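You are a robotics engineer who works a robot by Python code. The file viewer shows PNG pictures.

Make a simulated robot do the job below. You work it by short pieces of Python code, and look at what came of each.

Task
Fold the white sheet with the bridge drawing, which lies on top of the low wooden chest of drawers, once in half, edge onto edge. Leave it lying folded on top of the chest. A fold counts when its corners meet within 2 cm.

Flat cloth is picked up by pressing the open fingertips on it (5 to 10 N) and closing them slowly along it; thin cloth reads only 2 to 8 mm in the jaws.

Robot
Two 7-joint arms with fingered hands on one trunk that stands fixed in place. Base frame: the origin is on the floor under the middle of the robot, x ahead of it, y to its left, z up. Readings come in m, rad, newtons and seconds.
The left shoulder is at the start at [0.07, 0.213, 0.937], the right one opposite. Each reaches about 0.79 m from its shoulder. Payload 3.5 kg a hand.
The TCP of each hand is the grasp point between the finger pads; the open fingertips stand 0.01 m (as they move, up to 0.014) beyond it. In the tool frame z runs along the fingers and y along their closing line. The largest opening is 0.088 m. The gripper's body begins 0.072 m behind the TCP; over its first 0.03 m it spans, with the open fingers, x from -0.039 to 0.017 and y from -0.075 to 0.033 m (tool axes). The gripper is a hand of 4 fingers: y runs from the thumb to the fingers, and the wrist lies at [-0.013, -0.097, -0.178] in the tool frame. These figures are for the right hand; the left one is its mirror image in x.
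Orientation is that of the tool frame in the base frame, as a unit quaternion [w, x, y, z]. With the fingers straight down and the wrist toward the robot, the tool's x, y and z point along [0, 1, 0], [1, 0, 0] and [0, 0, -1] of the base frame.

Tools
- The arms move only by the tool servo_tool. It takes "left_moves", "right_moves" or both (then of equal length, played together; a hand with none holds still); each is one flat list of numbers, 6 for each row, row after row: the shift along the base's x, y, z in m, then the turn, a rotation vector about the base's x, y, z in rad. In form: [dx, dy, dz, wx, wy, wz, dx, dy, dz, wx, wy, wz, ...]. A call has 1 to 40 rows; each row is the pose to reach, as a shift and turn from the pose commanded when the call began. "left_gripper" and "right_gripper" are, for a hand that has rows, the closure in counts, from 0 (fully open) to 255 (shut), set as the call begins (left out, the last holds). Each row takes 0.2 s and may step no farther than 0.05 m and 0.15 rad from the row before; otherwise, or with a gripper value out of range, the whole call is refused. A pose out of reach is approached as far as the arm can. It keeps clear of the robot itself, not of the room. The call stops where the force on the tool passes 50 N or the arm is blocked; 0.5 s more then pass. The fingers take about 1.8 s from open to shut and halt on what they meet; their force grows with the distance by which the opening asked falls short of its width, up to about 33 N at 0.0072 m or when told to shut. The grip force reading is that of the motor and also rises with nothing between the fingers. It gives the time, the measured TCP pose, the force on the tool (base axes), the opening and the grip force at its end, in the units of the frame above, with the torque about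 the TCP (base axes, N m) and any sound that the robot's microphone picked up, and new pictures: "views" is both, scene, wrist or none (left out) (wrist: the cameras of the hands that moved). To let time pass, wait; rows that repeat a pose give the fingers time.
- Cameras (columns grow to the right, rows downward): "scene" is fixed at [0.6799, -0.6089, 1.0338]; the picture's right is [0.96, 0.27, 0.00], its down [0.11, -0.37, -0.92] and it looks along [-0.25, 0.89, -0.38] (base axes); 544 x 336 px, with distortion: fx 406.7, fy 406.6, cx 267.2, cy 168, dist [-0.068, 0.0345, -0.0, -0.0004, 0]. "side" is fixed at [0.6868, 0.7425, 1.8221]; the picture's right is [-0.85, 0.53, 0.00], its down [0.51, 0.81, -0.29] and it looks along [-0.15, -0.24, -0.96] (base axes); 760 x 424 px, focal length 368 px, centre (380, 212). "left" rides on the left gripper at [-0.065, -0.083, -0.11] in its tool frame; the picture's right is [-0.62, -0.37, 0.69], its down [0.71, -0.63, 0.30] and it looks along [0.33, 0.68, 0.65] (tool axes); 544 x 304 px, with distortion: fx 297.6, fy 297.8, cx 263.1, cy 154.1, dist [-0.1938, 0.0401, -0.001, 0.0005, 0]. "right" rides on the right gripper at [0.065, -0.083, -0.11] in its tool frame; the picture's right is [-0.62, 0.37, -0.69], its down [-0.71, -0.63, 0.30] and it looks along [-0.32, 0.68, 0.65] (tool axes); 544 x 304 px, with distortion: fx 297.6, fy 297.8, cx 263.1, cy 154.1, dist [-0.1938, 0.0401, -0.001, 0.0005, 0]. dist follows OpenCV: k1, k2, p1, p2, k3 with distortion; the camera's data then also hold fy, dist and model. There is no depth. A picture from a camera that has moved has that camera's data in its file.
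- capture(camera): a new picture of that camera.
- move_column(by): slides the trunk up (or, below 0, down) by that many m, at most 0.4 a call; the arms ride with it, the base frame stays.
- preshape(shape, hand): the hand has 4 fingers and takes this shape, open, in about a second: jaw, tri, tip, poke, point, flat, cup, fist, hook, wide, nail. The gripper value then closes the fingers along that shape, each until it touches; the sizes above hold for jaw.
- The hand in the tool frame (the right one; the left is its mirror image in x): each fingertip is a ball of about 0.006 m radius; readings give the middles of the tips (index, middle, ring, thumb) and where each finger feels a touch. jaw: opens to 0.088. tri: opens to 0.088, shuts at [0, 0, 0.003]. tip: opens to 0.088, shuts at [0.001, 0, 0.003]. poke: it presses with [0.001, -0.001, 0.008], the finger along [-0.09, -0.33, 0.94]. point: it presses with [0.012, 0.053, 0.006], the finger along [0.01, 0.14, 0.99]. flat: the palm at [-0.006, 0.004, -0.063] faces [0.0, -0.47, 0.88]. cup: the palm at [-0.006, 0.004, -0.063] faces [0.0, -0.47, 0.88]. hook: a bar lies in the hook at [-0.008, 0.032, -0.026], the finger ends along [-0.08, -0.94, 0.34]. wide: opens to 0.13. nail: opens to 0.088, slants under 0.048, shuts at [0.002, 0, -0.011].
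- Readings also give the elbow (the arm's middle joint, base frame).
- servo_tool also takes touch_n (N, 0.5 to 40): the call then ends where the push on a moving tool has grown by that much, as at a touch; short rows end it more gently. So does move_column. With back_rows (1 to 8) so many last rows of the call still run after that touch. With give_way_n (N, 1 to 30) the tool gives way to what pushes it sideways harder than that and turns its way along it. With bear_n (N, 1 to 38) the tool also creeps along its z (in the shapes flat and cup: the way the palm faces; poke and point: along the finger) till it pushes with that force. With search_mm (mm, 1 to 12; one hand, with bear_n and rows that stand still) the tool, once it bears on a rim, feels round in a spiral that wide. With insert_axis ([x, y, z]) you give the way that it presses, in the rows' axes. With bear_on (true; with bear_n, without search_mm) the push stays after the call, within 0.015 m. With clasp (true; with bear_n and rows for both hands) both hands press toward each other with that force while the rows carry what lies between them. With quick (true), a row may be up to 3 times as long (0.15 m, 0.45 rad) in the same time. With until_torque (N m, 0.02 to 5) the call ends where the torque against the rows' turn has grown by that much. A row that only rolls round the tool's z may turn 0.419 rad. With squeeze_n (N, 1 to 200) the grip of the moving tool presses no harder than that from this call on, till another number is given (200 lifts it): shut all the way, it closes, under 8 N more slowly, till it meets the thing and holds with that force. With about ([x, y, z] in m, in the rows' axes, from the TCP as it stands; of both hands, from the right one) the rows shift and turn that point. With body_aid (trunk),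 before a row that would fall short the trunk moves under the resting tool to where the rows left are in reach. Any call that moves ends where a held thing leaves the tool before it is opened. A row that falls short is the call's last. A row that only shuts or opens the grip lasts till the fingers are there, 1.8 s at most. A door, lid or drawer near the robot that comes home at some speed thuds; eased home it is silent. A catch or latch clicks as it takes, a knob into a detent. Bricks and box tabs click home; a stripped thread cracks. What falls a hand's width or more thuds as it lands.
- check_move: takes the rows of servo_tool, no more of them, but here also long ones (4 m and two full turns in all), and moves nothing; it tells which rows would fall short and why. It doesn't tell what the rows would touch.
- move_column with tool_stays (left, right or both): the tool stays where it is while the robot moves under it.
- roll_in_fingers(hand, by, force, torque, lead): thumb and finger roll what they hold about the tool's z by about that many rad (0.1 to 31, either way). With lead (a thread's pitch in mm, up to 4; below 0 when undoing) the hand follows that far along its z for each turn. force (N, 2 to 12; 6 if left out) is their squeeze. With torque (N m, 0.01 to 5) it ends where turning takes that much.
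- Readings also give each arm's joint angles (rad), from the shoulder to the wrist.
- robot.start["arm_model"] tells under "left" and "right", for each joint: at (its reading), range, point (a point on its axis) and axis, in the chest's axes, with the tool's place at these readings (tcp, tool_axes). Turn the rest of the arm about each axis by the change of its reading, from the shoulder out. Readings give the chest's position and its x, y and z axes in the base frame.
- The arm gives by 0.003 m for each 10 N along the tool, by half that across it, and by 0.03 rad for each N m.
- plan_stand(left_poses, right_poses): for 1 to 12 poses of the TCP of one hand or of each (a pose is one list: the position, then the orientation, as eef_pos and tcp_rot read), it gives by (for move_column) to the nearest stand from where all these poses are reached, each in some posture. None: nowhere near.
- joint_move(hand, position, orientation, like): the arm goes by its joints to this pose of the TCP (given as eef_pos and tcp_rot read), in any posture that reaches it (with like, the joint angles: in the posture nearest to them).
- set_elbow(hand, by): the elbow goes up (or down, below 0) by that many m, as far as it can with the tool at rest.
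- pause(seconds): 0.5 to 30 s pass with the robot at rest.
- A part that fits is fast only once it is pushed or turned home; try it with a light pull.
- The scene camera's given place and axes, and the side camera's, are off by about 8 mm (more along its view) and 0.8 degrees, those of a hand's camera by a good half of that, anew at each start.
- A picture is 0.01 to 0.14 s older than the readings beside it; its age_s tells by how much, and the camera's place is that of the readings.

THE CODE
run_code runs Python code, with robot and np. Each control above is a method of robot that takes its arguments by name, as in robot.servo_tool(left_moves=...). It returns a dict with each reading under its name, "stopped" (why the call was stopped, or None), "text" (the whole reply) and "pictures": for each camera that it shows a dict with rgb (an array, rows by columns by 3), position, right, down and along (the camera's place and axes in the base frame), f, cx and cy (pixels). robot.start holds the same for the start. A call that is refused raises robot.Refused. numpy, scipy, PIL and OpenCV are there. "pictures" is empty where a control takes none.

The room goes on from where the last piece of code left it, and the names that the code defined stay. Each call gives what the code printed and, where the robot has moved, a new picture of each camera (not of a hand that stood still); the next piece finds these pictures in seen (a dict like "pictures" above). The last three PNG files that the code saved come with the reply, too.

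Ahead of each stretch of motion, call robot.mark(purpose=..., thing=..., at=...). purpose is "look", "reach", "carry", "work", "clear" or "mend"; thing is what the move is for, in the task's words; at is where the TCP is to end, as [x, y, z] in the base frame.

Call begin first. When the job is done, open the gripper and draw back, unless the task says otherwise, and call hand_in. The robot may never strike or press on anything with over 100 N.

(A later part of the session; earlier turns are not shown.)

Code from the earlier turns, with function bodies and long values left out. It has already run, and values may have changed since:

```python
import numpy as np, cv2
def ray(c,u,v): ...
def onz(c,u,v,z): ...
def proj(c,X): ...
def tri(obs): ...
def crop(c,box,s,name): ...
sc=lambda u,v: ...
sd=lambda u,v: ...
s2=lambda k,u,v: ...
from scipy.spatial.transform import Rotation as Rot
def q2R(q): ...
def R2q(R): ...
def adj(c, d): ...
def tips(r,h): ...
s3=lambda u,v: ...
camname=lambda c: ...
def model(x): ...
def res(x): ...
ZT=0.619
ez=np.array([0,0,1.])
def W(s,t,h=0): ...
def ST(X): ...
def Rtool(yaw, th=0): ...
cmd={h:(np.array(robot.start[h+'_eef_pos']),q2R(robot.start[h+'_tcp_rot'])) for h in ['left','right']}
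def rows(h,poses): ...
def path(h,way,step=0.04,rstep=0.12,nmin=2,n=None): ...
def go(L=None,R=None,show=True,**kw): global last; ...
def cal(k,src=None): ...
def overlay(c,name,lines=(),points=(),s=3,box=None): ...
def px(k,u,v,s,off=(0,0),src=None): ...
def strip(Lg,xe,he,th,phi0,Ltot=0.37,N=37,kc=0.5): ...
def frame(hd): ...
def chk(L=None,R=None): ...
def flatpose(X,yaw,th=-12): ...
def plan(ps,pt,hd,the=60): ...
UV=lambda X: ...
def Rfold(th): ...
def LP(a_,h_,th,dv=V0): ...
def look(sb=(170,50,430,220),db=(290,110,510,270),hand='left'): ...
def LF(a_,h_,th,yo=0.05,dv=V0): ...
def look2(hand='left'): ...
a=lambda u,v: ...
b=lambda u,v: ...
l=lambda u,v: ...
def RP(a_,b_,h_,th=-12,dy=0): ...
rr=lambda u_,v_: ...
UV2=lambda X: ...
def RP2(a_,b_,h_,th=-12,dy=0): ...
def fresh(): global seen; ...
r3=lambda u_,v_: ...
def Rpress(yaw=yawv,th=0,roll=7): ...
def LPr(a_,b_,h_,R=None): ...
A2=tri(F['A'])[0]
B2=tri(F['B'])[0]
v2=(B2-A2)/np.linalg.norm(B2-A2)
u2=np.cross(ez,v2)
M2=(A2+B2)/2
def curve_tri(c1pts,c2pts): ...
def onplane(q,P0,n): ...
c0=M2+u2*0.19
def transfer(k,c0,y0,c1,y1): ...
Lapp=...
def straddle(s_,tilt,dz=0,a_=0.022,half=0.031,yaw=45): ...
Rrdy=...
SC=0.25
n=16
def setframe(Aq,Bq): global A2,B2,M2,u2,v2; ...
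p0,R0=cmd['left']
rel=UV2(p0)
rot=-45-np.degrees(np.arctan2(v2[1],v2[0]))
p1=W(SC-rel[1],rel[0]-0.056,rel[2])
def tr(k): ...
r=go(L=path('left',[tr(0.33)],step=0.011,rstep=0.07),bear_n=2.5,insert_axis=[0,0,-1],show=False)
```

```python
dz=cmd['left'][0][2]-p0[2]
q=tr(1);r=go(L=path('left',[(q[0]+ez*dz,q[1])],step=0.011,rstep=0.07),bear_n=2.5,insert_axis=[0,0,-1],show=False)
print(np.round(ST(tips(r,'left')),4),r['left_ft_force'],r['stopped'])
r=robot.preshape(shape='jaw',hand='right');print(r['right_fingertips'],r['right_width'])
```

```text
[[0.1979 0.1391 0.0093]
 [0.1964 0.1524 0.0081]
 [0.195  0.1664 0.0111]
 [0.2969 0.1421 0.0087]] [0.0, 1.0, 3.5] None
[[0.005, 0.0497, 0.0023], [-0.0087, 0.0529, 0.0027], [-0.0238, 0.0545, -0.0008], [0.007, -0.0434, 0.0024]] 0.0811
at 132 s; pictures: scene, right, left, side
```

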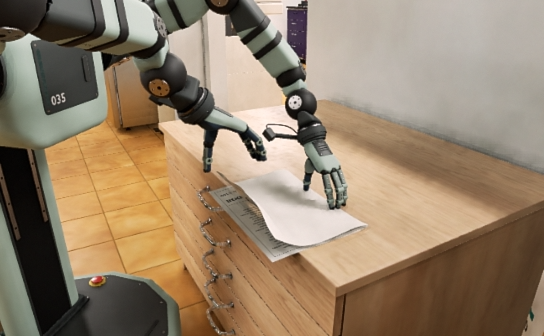

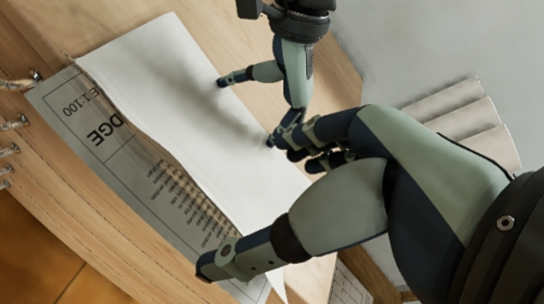

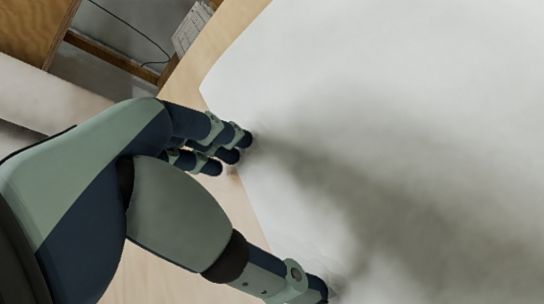

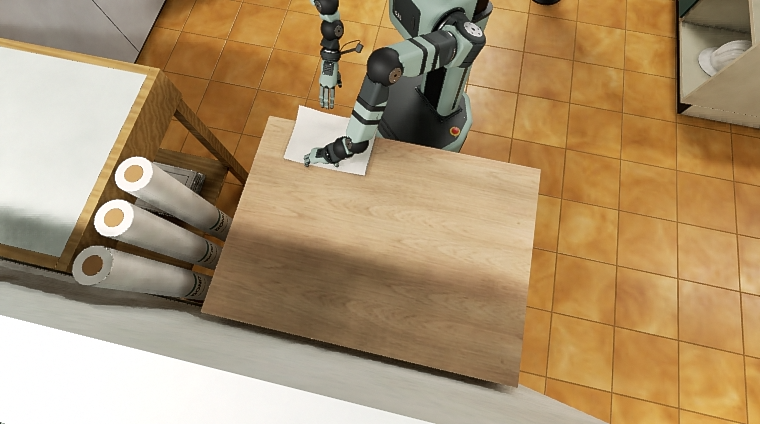

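```python
SB=(190,130,390,280);DB=(260,90,400,200)
def look3(hand='right'):
    crop(seen['scene'],SB,7,'v1.png');crop(seen['side'],DB,9,'v2.png')
    if hand: crop(seen[hand],(0,0,544,304),3,'v_hand.png')
a=lambda u_,v_:px('scene',u_,v_,7,SB[:2]);b=lambda u_,v_:px('side',u_,v_,9,DB[:2])
fresh();look3()
```

```text
at 135 s; pictures: v1.png, v2.png, v_hand.png
```

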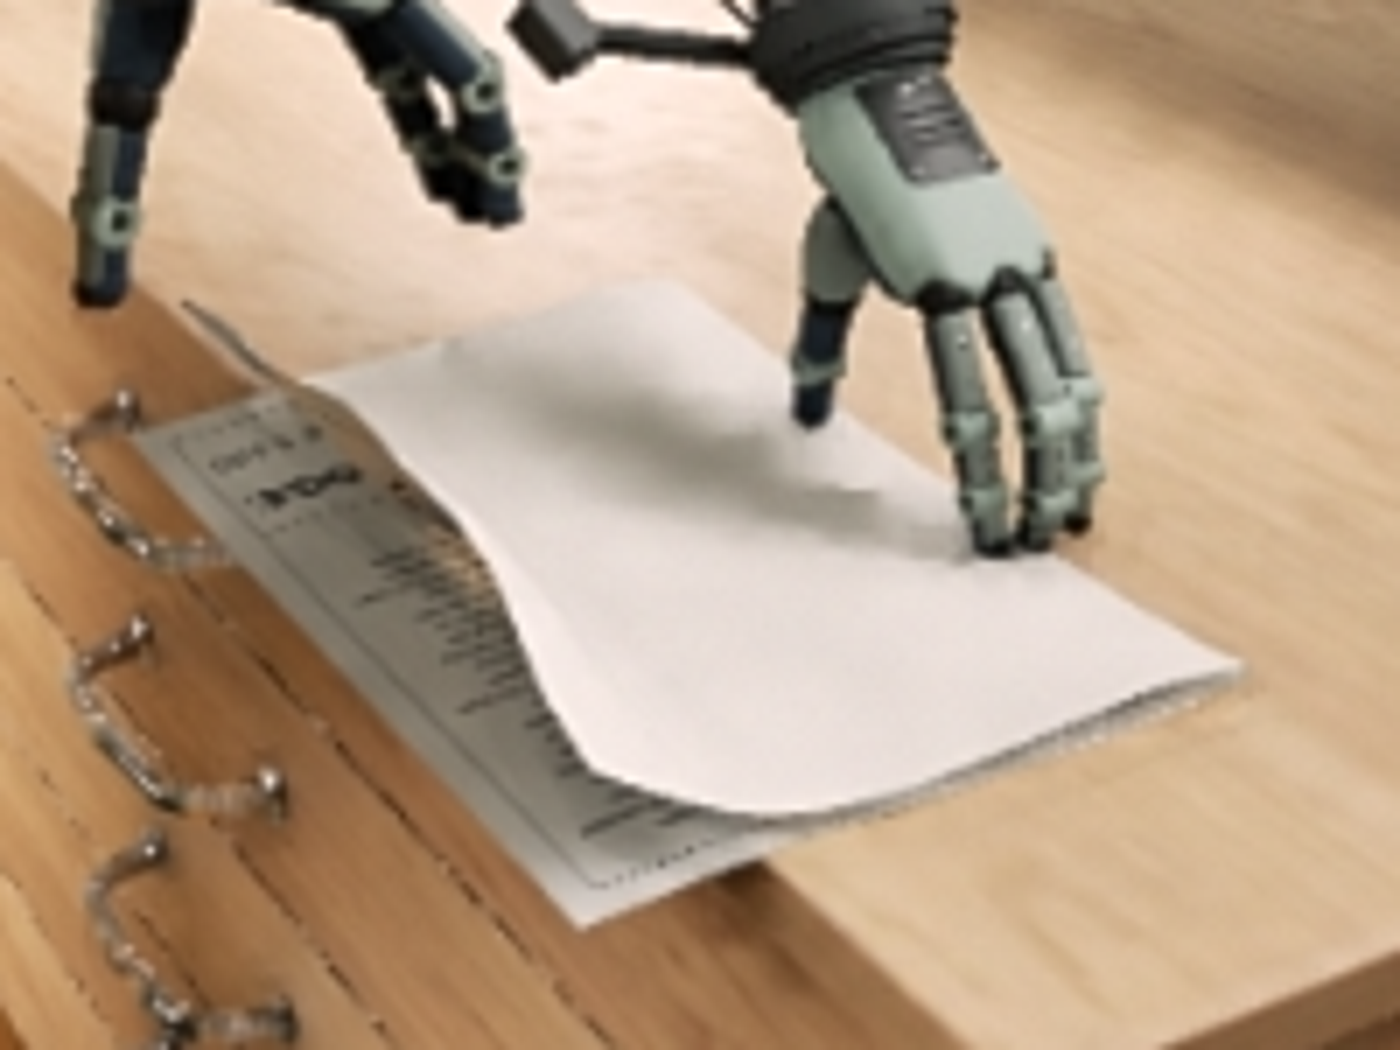

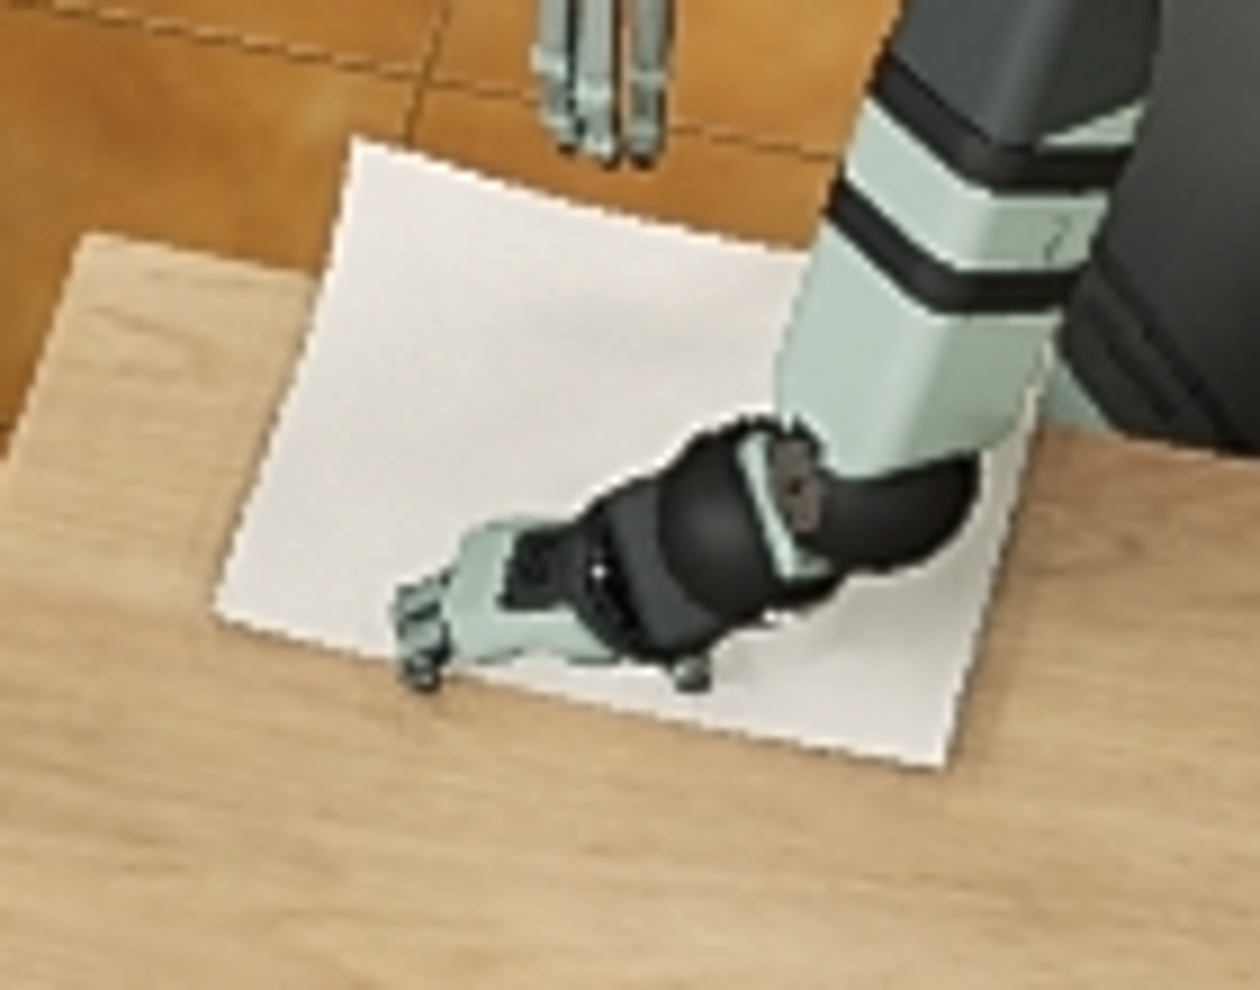

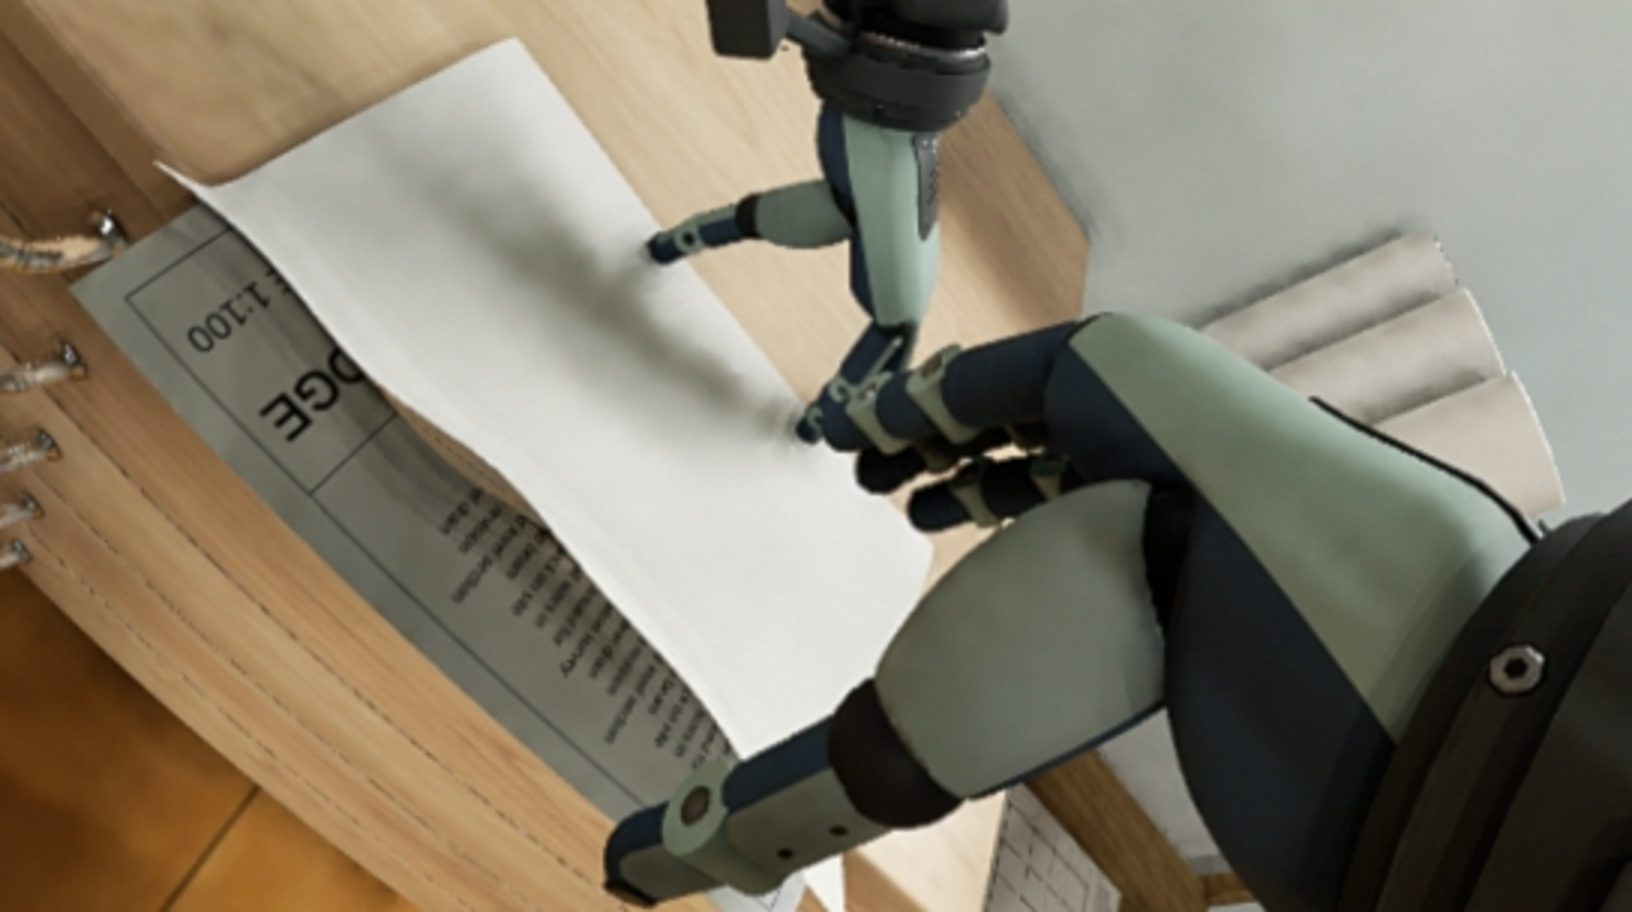

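```python
F={'A':[a(131,434),r3(68,288)],'D':[a(181,301),r3(155,160)],'C':[a(590,768),b(355,135)],'foldF':[a(1246,665),b(213,610)],'foldN':[a(668,277),b(946,768),r3(515,36)],'ridgeN':[a(290,387),r3(215,186)]}
for k,o in F.items():
    X,e=tri(o);print(k,np.round(ST(X),4),e)
print('B',np.round(ST(onz(*a(583,931),ZT+0.001)),4))
for q in [a(762,862),a(965,1045),a(10,160),a(150,292),b(85,233),b(305,275),b(1060,425),r3(155,160),r3(20,5),r3(840,850),r3(900,905)]: print('edge',np.round(ST(onz(*q,ZT+0.001)),4))
n=np.cross(tri(F['C'])[0]-tri(F['D'])[0],ez)
print(np.round([ST(onplane(q,tri(F['D'])[0],n)) for q in [a(270,375),a(340,400),a(400,465),a(460,520),a(510,610),a(550,700)]],3))
print(np.round([ST(onplane(q,tri(F['D'])[0],n)) for q in [r3(250,245),r3(370,380),r3(490,465),r3(600,595),r3(730,745)]],3))
```

```text
A [ 0.4049 -0.0493 -0.0023] [np.float64(0.0012), np.float64(0.0012)]
D [ 0.4064 -0.0294  0.0392] [np.float64(0.002), np.float64(0.002)]
C [ 0.1102 -0.0464  0.0366] [np.float64(0.0006), np.float64(0.0006)]
foldF [0.1039 0.1557 0.0082] [np.float64(0.0005), np.float64(0.0005)]
foldN [0.4041 0.1573 0.0088] [np.float64(0.0024), np.float64(0.0035), np.float64(0.0019)]
ridgeN [ 0.4086  0.0081 -0.0015] [np.float64(0.0024), np.float64(0.0024)]
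B [ 0.0982 -0.0557  0.001 ]
edge [ 0.101  -0.0033  0.001 ]
edge [ 0.0194 -0.0026  0.001 ]
edge [ 6.562e-01 -5.000e-04  1.000e-03]
edge [ 0.5036 -0.0016  0.001 ]
edge [-0.0001  0.0017  0.001 ]
edge [0.094  0.0012 0.001 ]
edge [0.4113 0.0018 0.001 ]
edge [ 0.423  -0.0063  0.001 ]
edge [ 0.4833 -0.0065  0.001 ]
edge [ 0.1019 -0.0072  0.001 ]
edge [ 0.0614 -0.0083  0.001 ]
[[ 0.321 -0.034  0.05 ]
 [ 0.265 -0.038  0.066]
 [ 0.223 -0.04   0.065]
 [ 0.185 -0.042  0.067]
 [ 0.155 -0.044  0.056]
 [ 0.133 -0.045  0.043]]
[[ 0.374 -0.031  0.045]
 [ 0.332 -0.034  0.047]
 [ 0.299 -0.036  0.061]
 [ 0.258 -0.038  0.058]
 [ 0.202 -0.041  0.054]]
at 135 s; pictures: none, as the robot has not moved
```

```python
SEP=0.062
def bend(s_,phi,lift=0,hf=0.0095,bb=0.038,t0=-0.001):
    f=np.radians(phi);T=np.array([t0-bb*np.cos(f)+0.0075*np.sin(f),0.002+bb*np.sin(f)+0.0075*np.cos(f)])
    tilt=np.degrees(np.arcsin(max(0,hf-T[1])/SEP));R=Rtool(45,-tilt)
    return (W(s_,T[0],T[1]+lift)-R@np.array([0,-SEP/2,0.003]),R)
def dab(s_,phi,first=False):
    return [bend(s_,62,0.022),bend(s_,55),bend(s_,30),bend(s_,0)]+[bend(s_,p_) for p_ in np.linspace(0,phi,5)[1:]]
def undab(s_,phi): return [bend(s_,p_) for p_ in np.linspace(phi,0,4)[1:]]+[bend(s_,30,0.004),bend(s_,55,0.015)]
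way=dab(0.383,-50);c=chk(None,way+undab(0.383,-50));print(c)
if 'every' in c:
    robot.mark(purpose='mend',thing='white sheet with the bridge drawing',at=[float(q) for q in way[-1][0]])
    r=go(R=path('right',way[:1],step=0.025),right_gripper=110,show=False)
    print(r['right_fingertips'],np.round(ST(tips(r,'right')),4))
    r=go(R=path('right',way[1:],step=0.01,rstep=0.09),show=False)
    print(np.round(ST(tips(r,'right')),4),r['right_ft_force'],r['left_ft_force'],r['stopped'])
```

```text
every row is in reach
[[0.0048, 0.0305, 0.0036], [-0.0096, 0.0308, 0.0037], [-0.023, 0.0315, 0.0], [0.0001, -0.0322, 0.0026]] [[ 0.3903  0.0482  0.0563]
 [ 0.3759  0.0485  0.0563]
 [ 0.3625  0.0493  0.06  ]
 [ 0.3855 -0.0145  0.0579]]
[[ 0.3852  0.0229  0.0107]
 [ 0.3708  0.0233  0.0106]
 [ 0.3574  0.022   0.0141]
 [ 0.3805 -0.0315 -0.0204]] [0.6, 0.1, -0.4] [-0.1, 0.1, 2.8] None
at 143 s; pictures: scene, right, side
```

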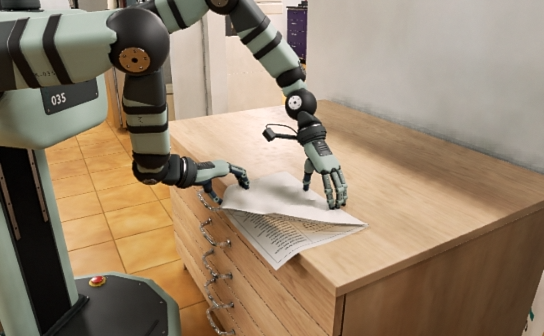

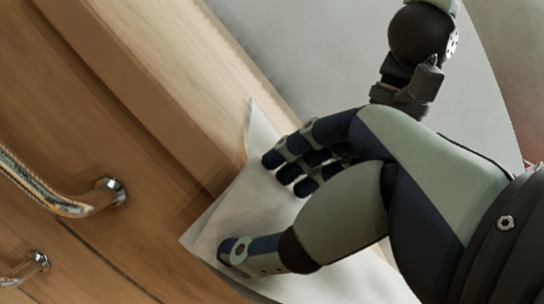

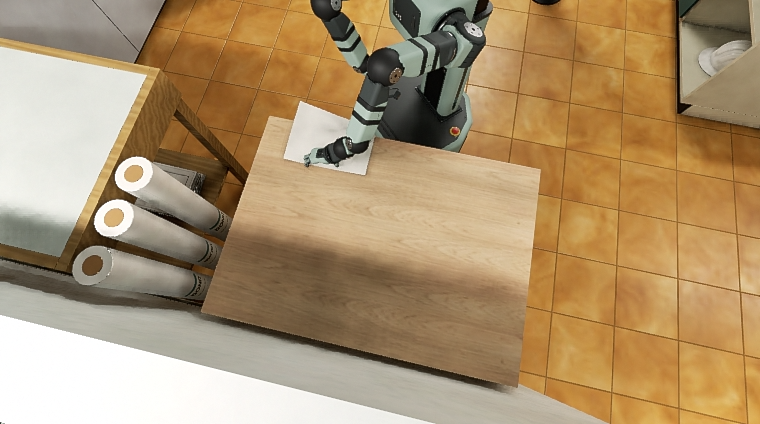

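```python
fresh();look3()
```

```text
at 144 s; pictures: v1.png, v2.png, v_hand.png
```

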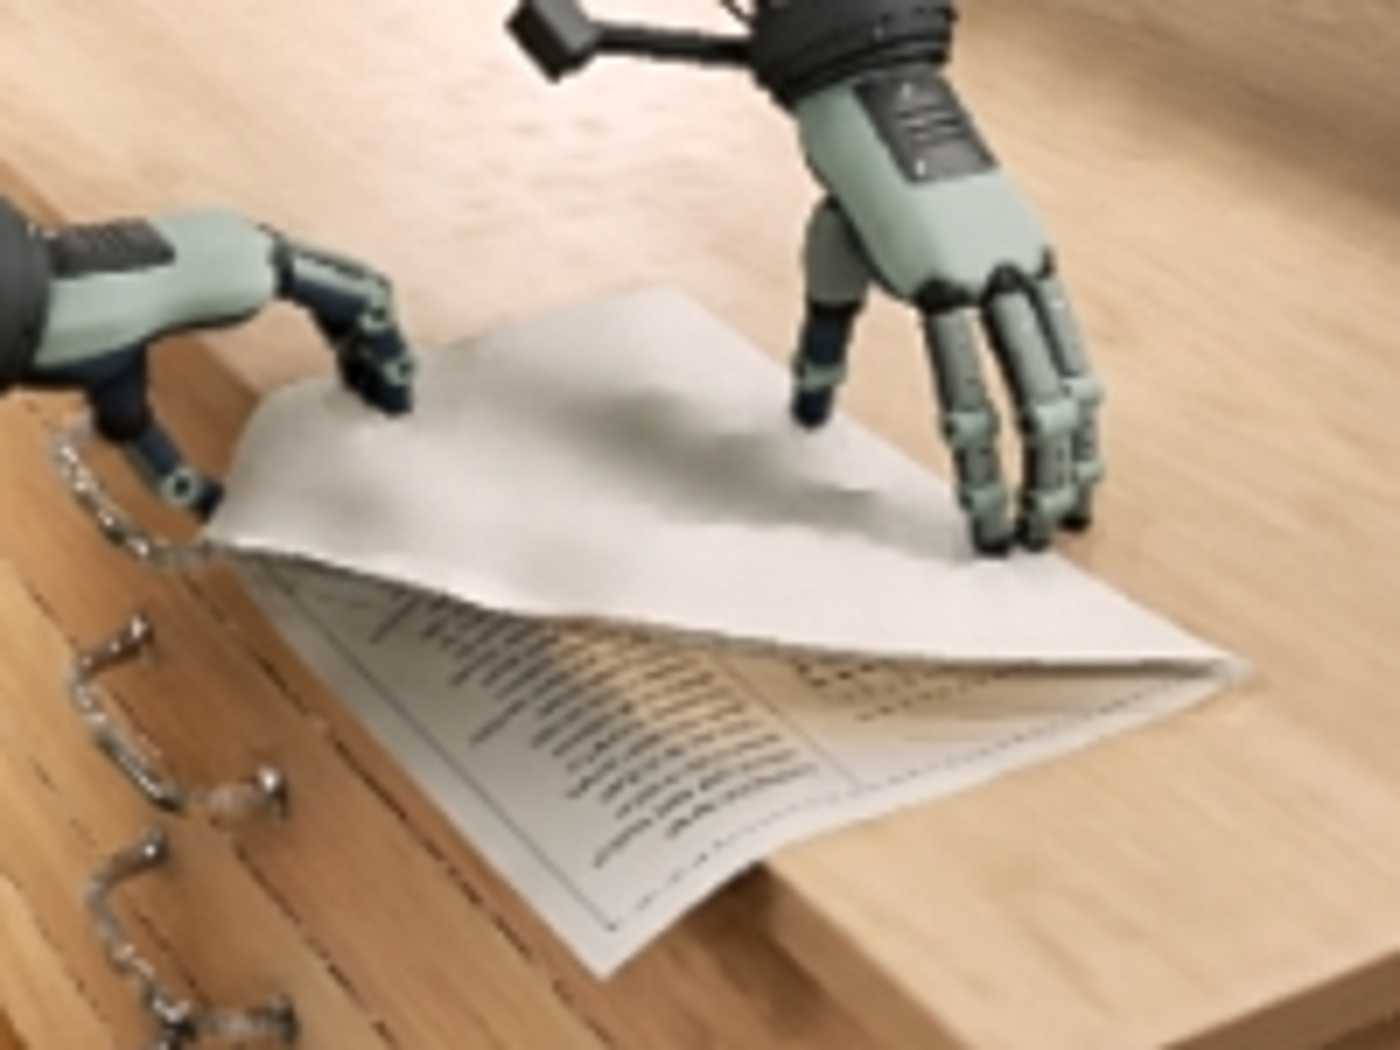

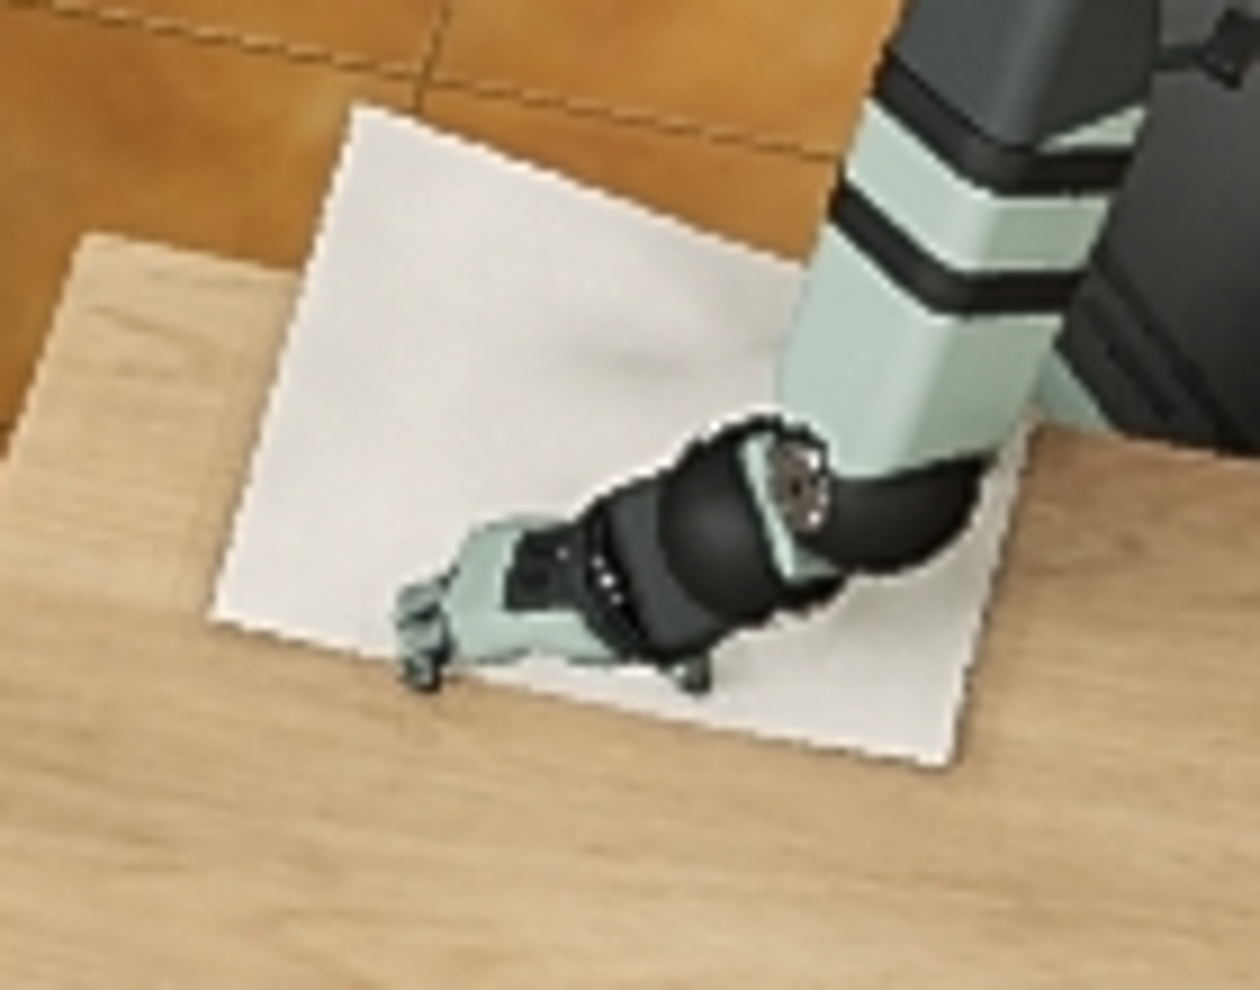

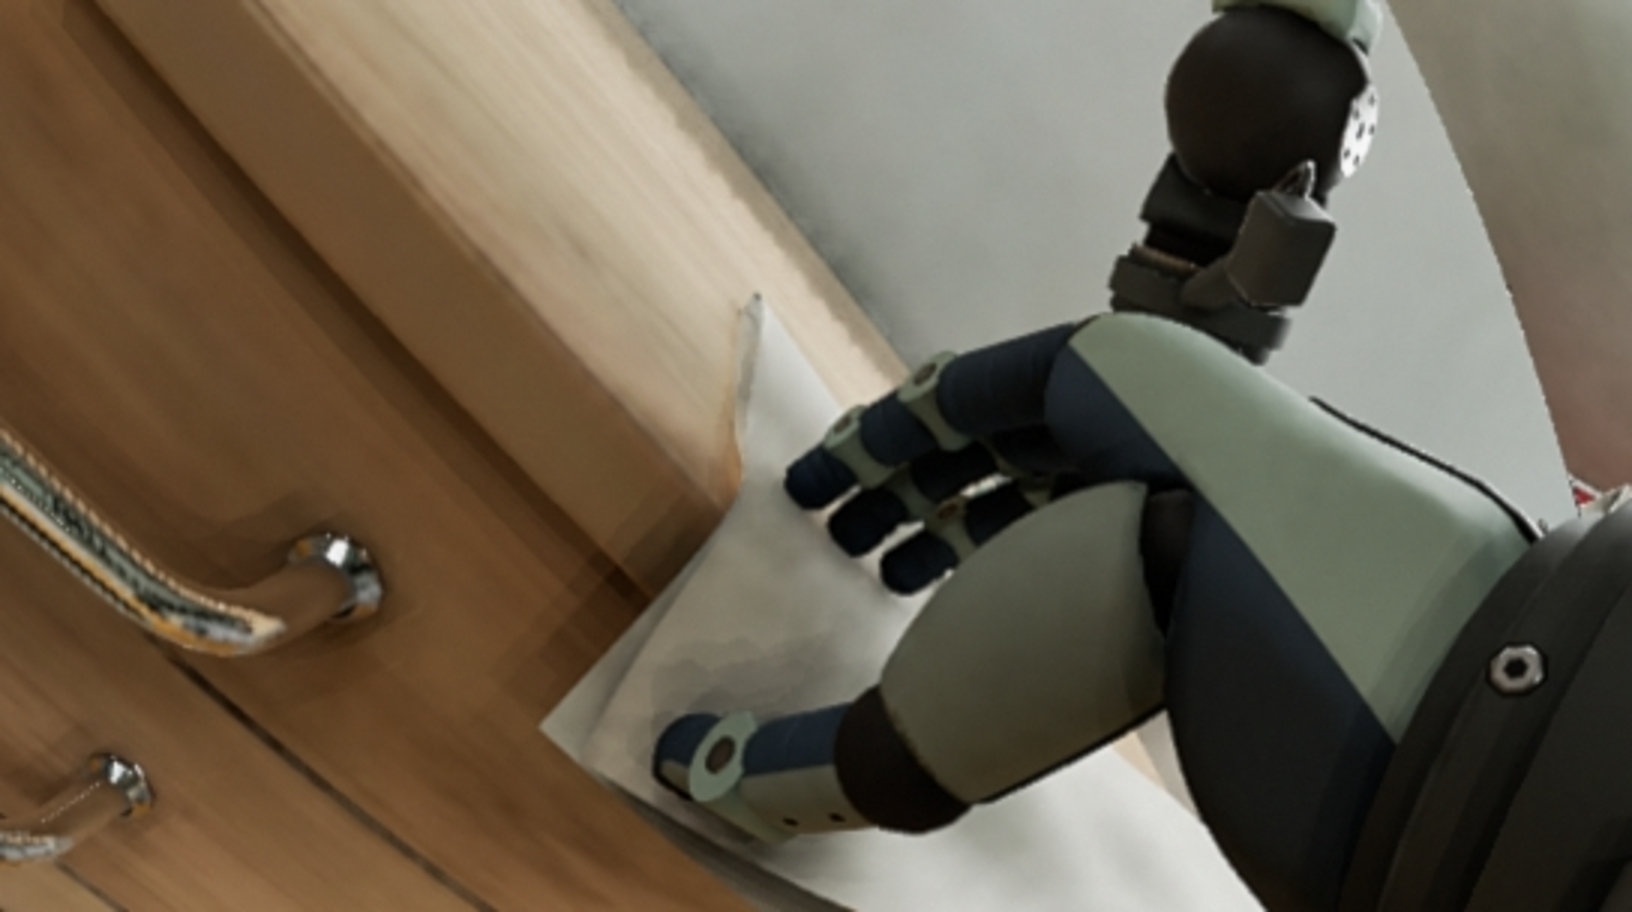

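```python
way=undab(0.383,-50)+[bend(0.34,60,0.03),bend(0.29,62,0.035)]
robot.mark(purpose='mend',thing='white sheet with the bridge drawing',at=[float(q) for q in way[-1][0]])
r=go(R=path('right',way,step=0.016,rstep=0.11),show=False)
print(np.round(ST(tips(r,'right')),4),r['right_ft_force'],r['left_ft_force'],r['stopped'])
```

```text
[[ 0.2926  0.0483  0.0768]
 [ 0.2778  0.0488  0.0768]
 [ 0.264   0.0488  0.0796]
 [ 0.2874 -0.0155  0.0792]] [-4.0, -2.1, 2.7] [2.5, 1.9, 4.3] None
at 149 s; pictures: scene, right, side
```

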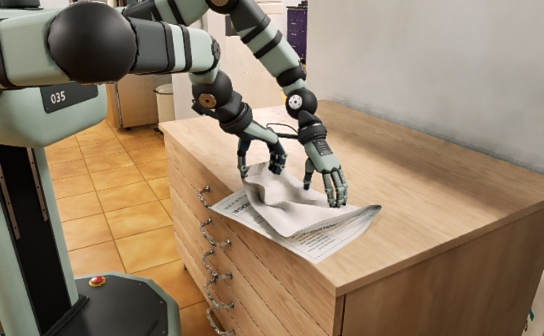

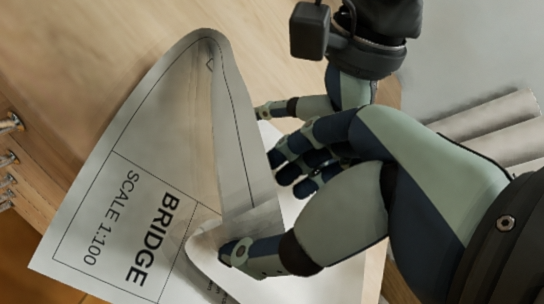

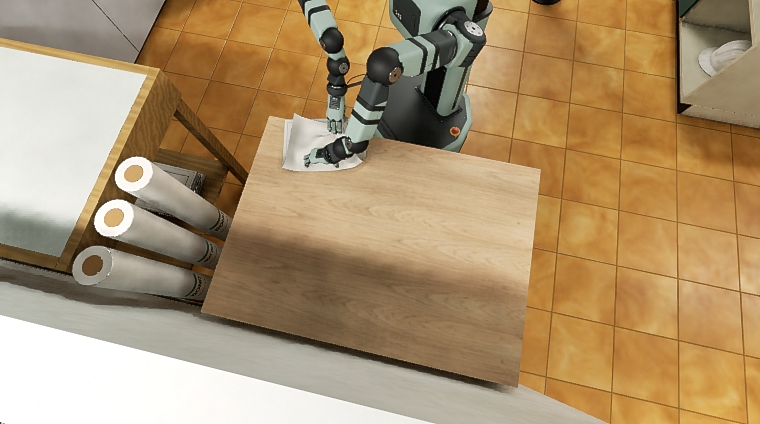

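```python
fresh();look3()
```

```text
at 151 s; pictures: v1.png, v2.png, v_hand.png
```

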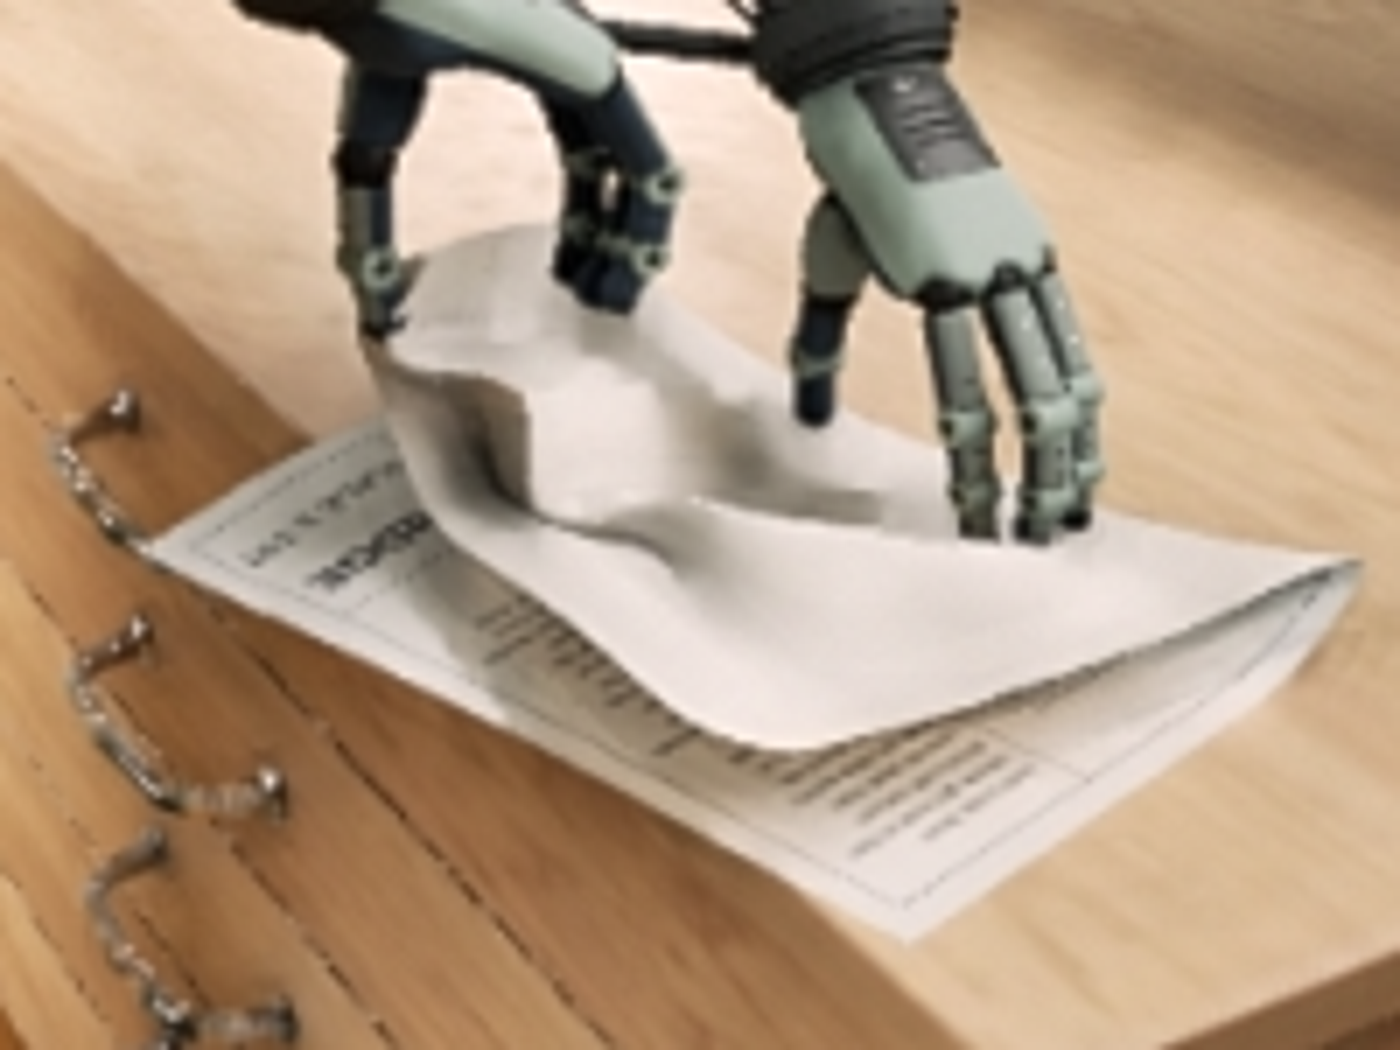

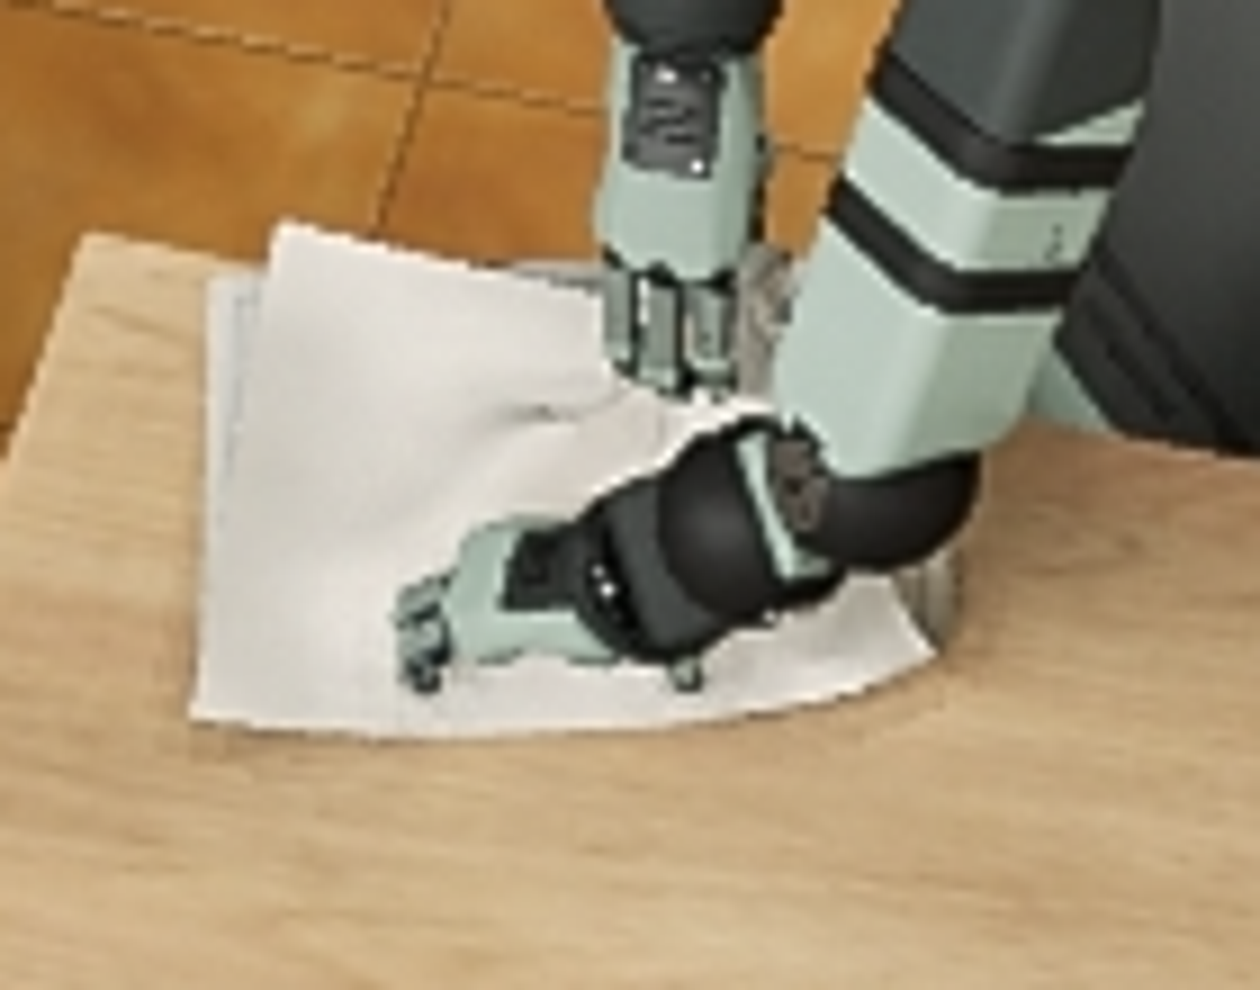

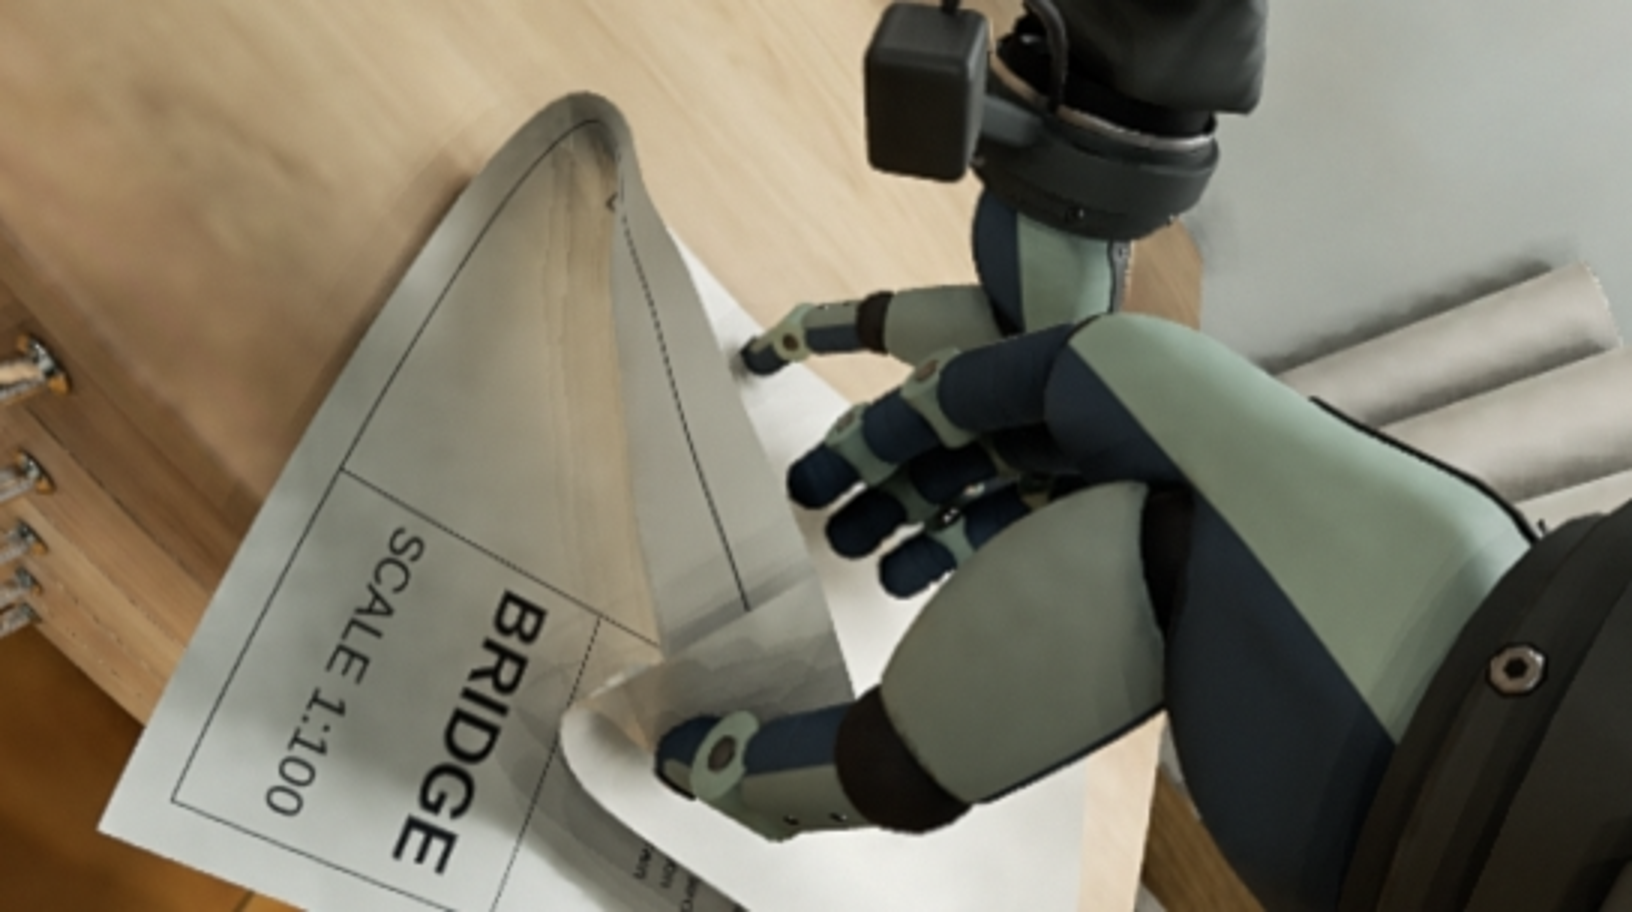

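```python
S6={k:dict(q) for k,q in seen.items()}
crop(seen['right'],(170,180,310,304),8,'v1.png');crop(seen['scene'],(225,150,295,220),14,'v2.png');crop(seen['left'],(0,0,544,304),3,'v_hand.png')
F={'A':[a(143,547),r3(98,829)],'B':[a(908,943),b(207,275)],'C':[a(797,748),b(281,221)],'foldF':[a(1362,560),b(191,717)],'foldN':[b(945,650),r3(590,92)]}
for k,o in F.items():
    X,e=tri(o);print(k,np.round(ST(X),4),e)
```

```text
A [ 0.3455 -0.0693 -0.0098] [np.float64(0.0009), np.float64(0.0009)]
B [0.0554 0.009  0.0012] [np.float64(0.001), np.float64(0.001)]
C [ 0.0923 -0.0007  0.038 ] [np.float64(0.0002), np.float64(0.0002)]
foldF [0.1141 0.2062 0.022 ] [np.float64(0.0005), np.float64(0.0005)]
foldN [0.3918 0.123  0.0353] [np.float64(0.0019), np.float64(0.0019)]
at 151 s; pictures: v1.png, v2.png, v_hand.png
```

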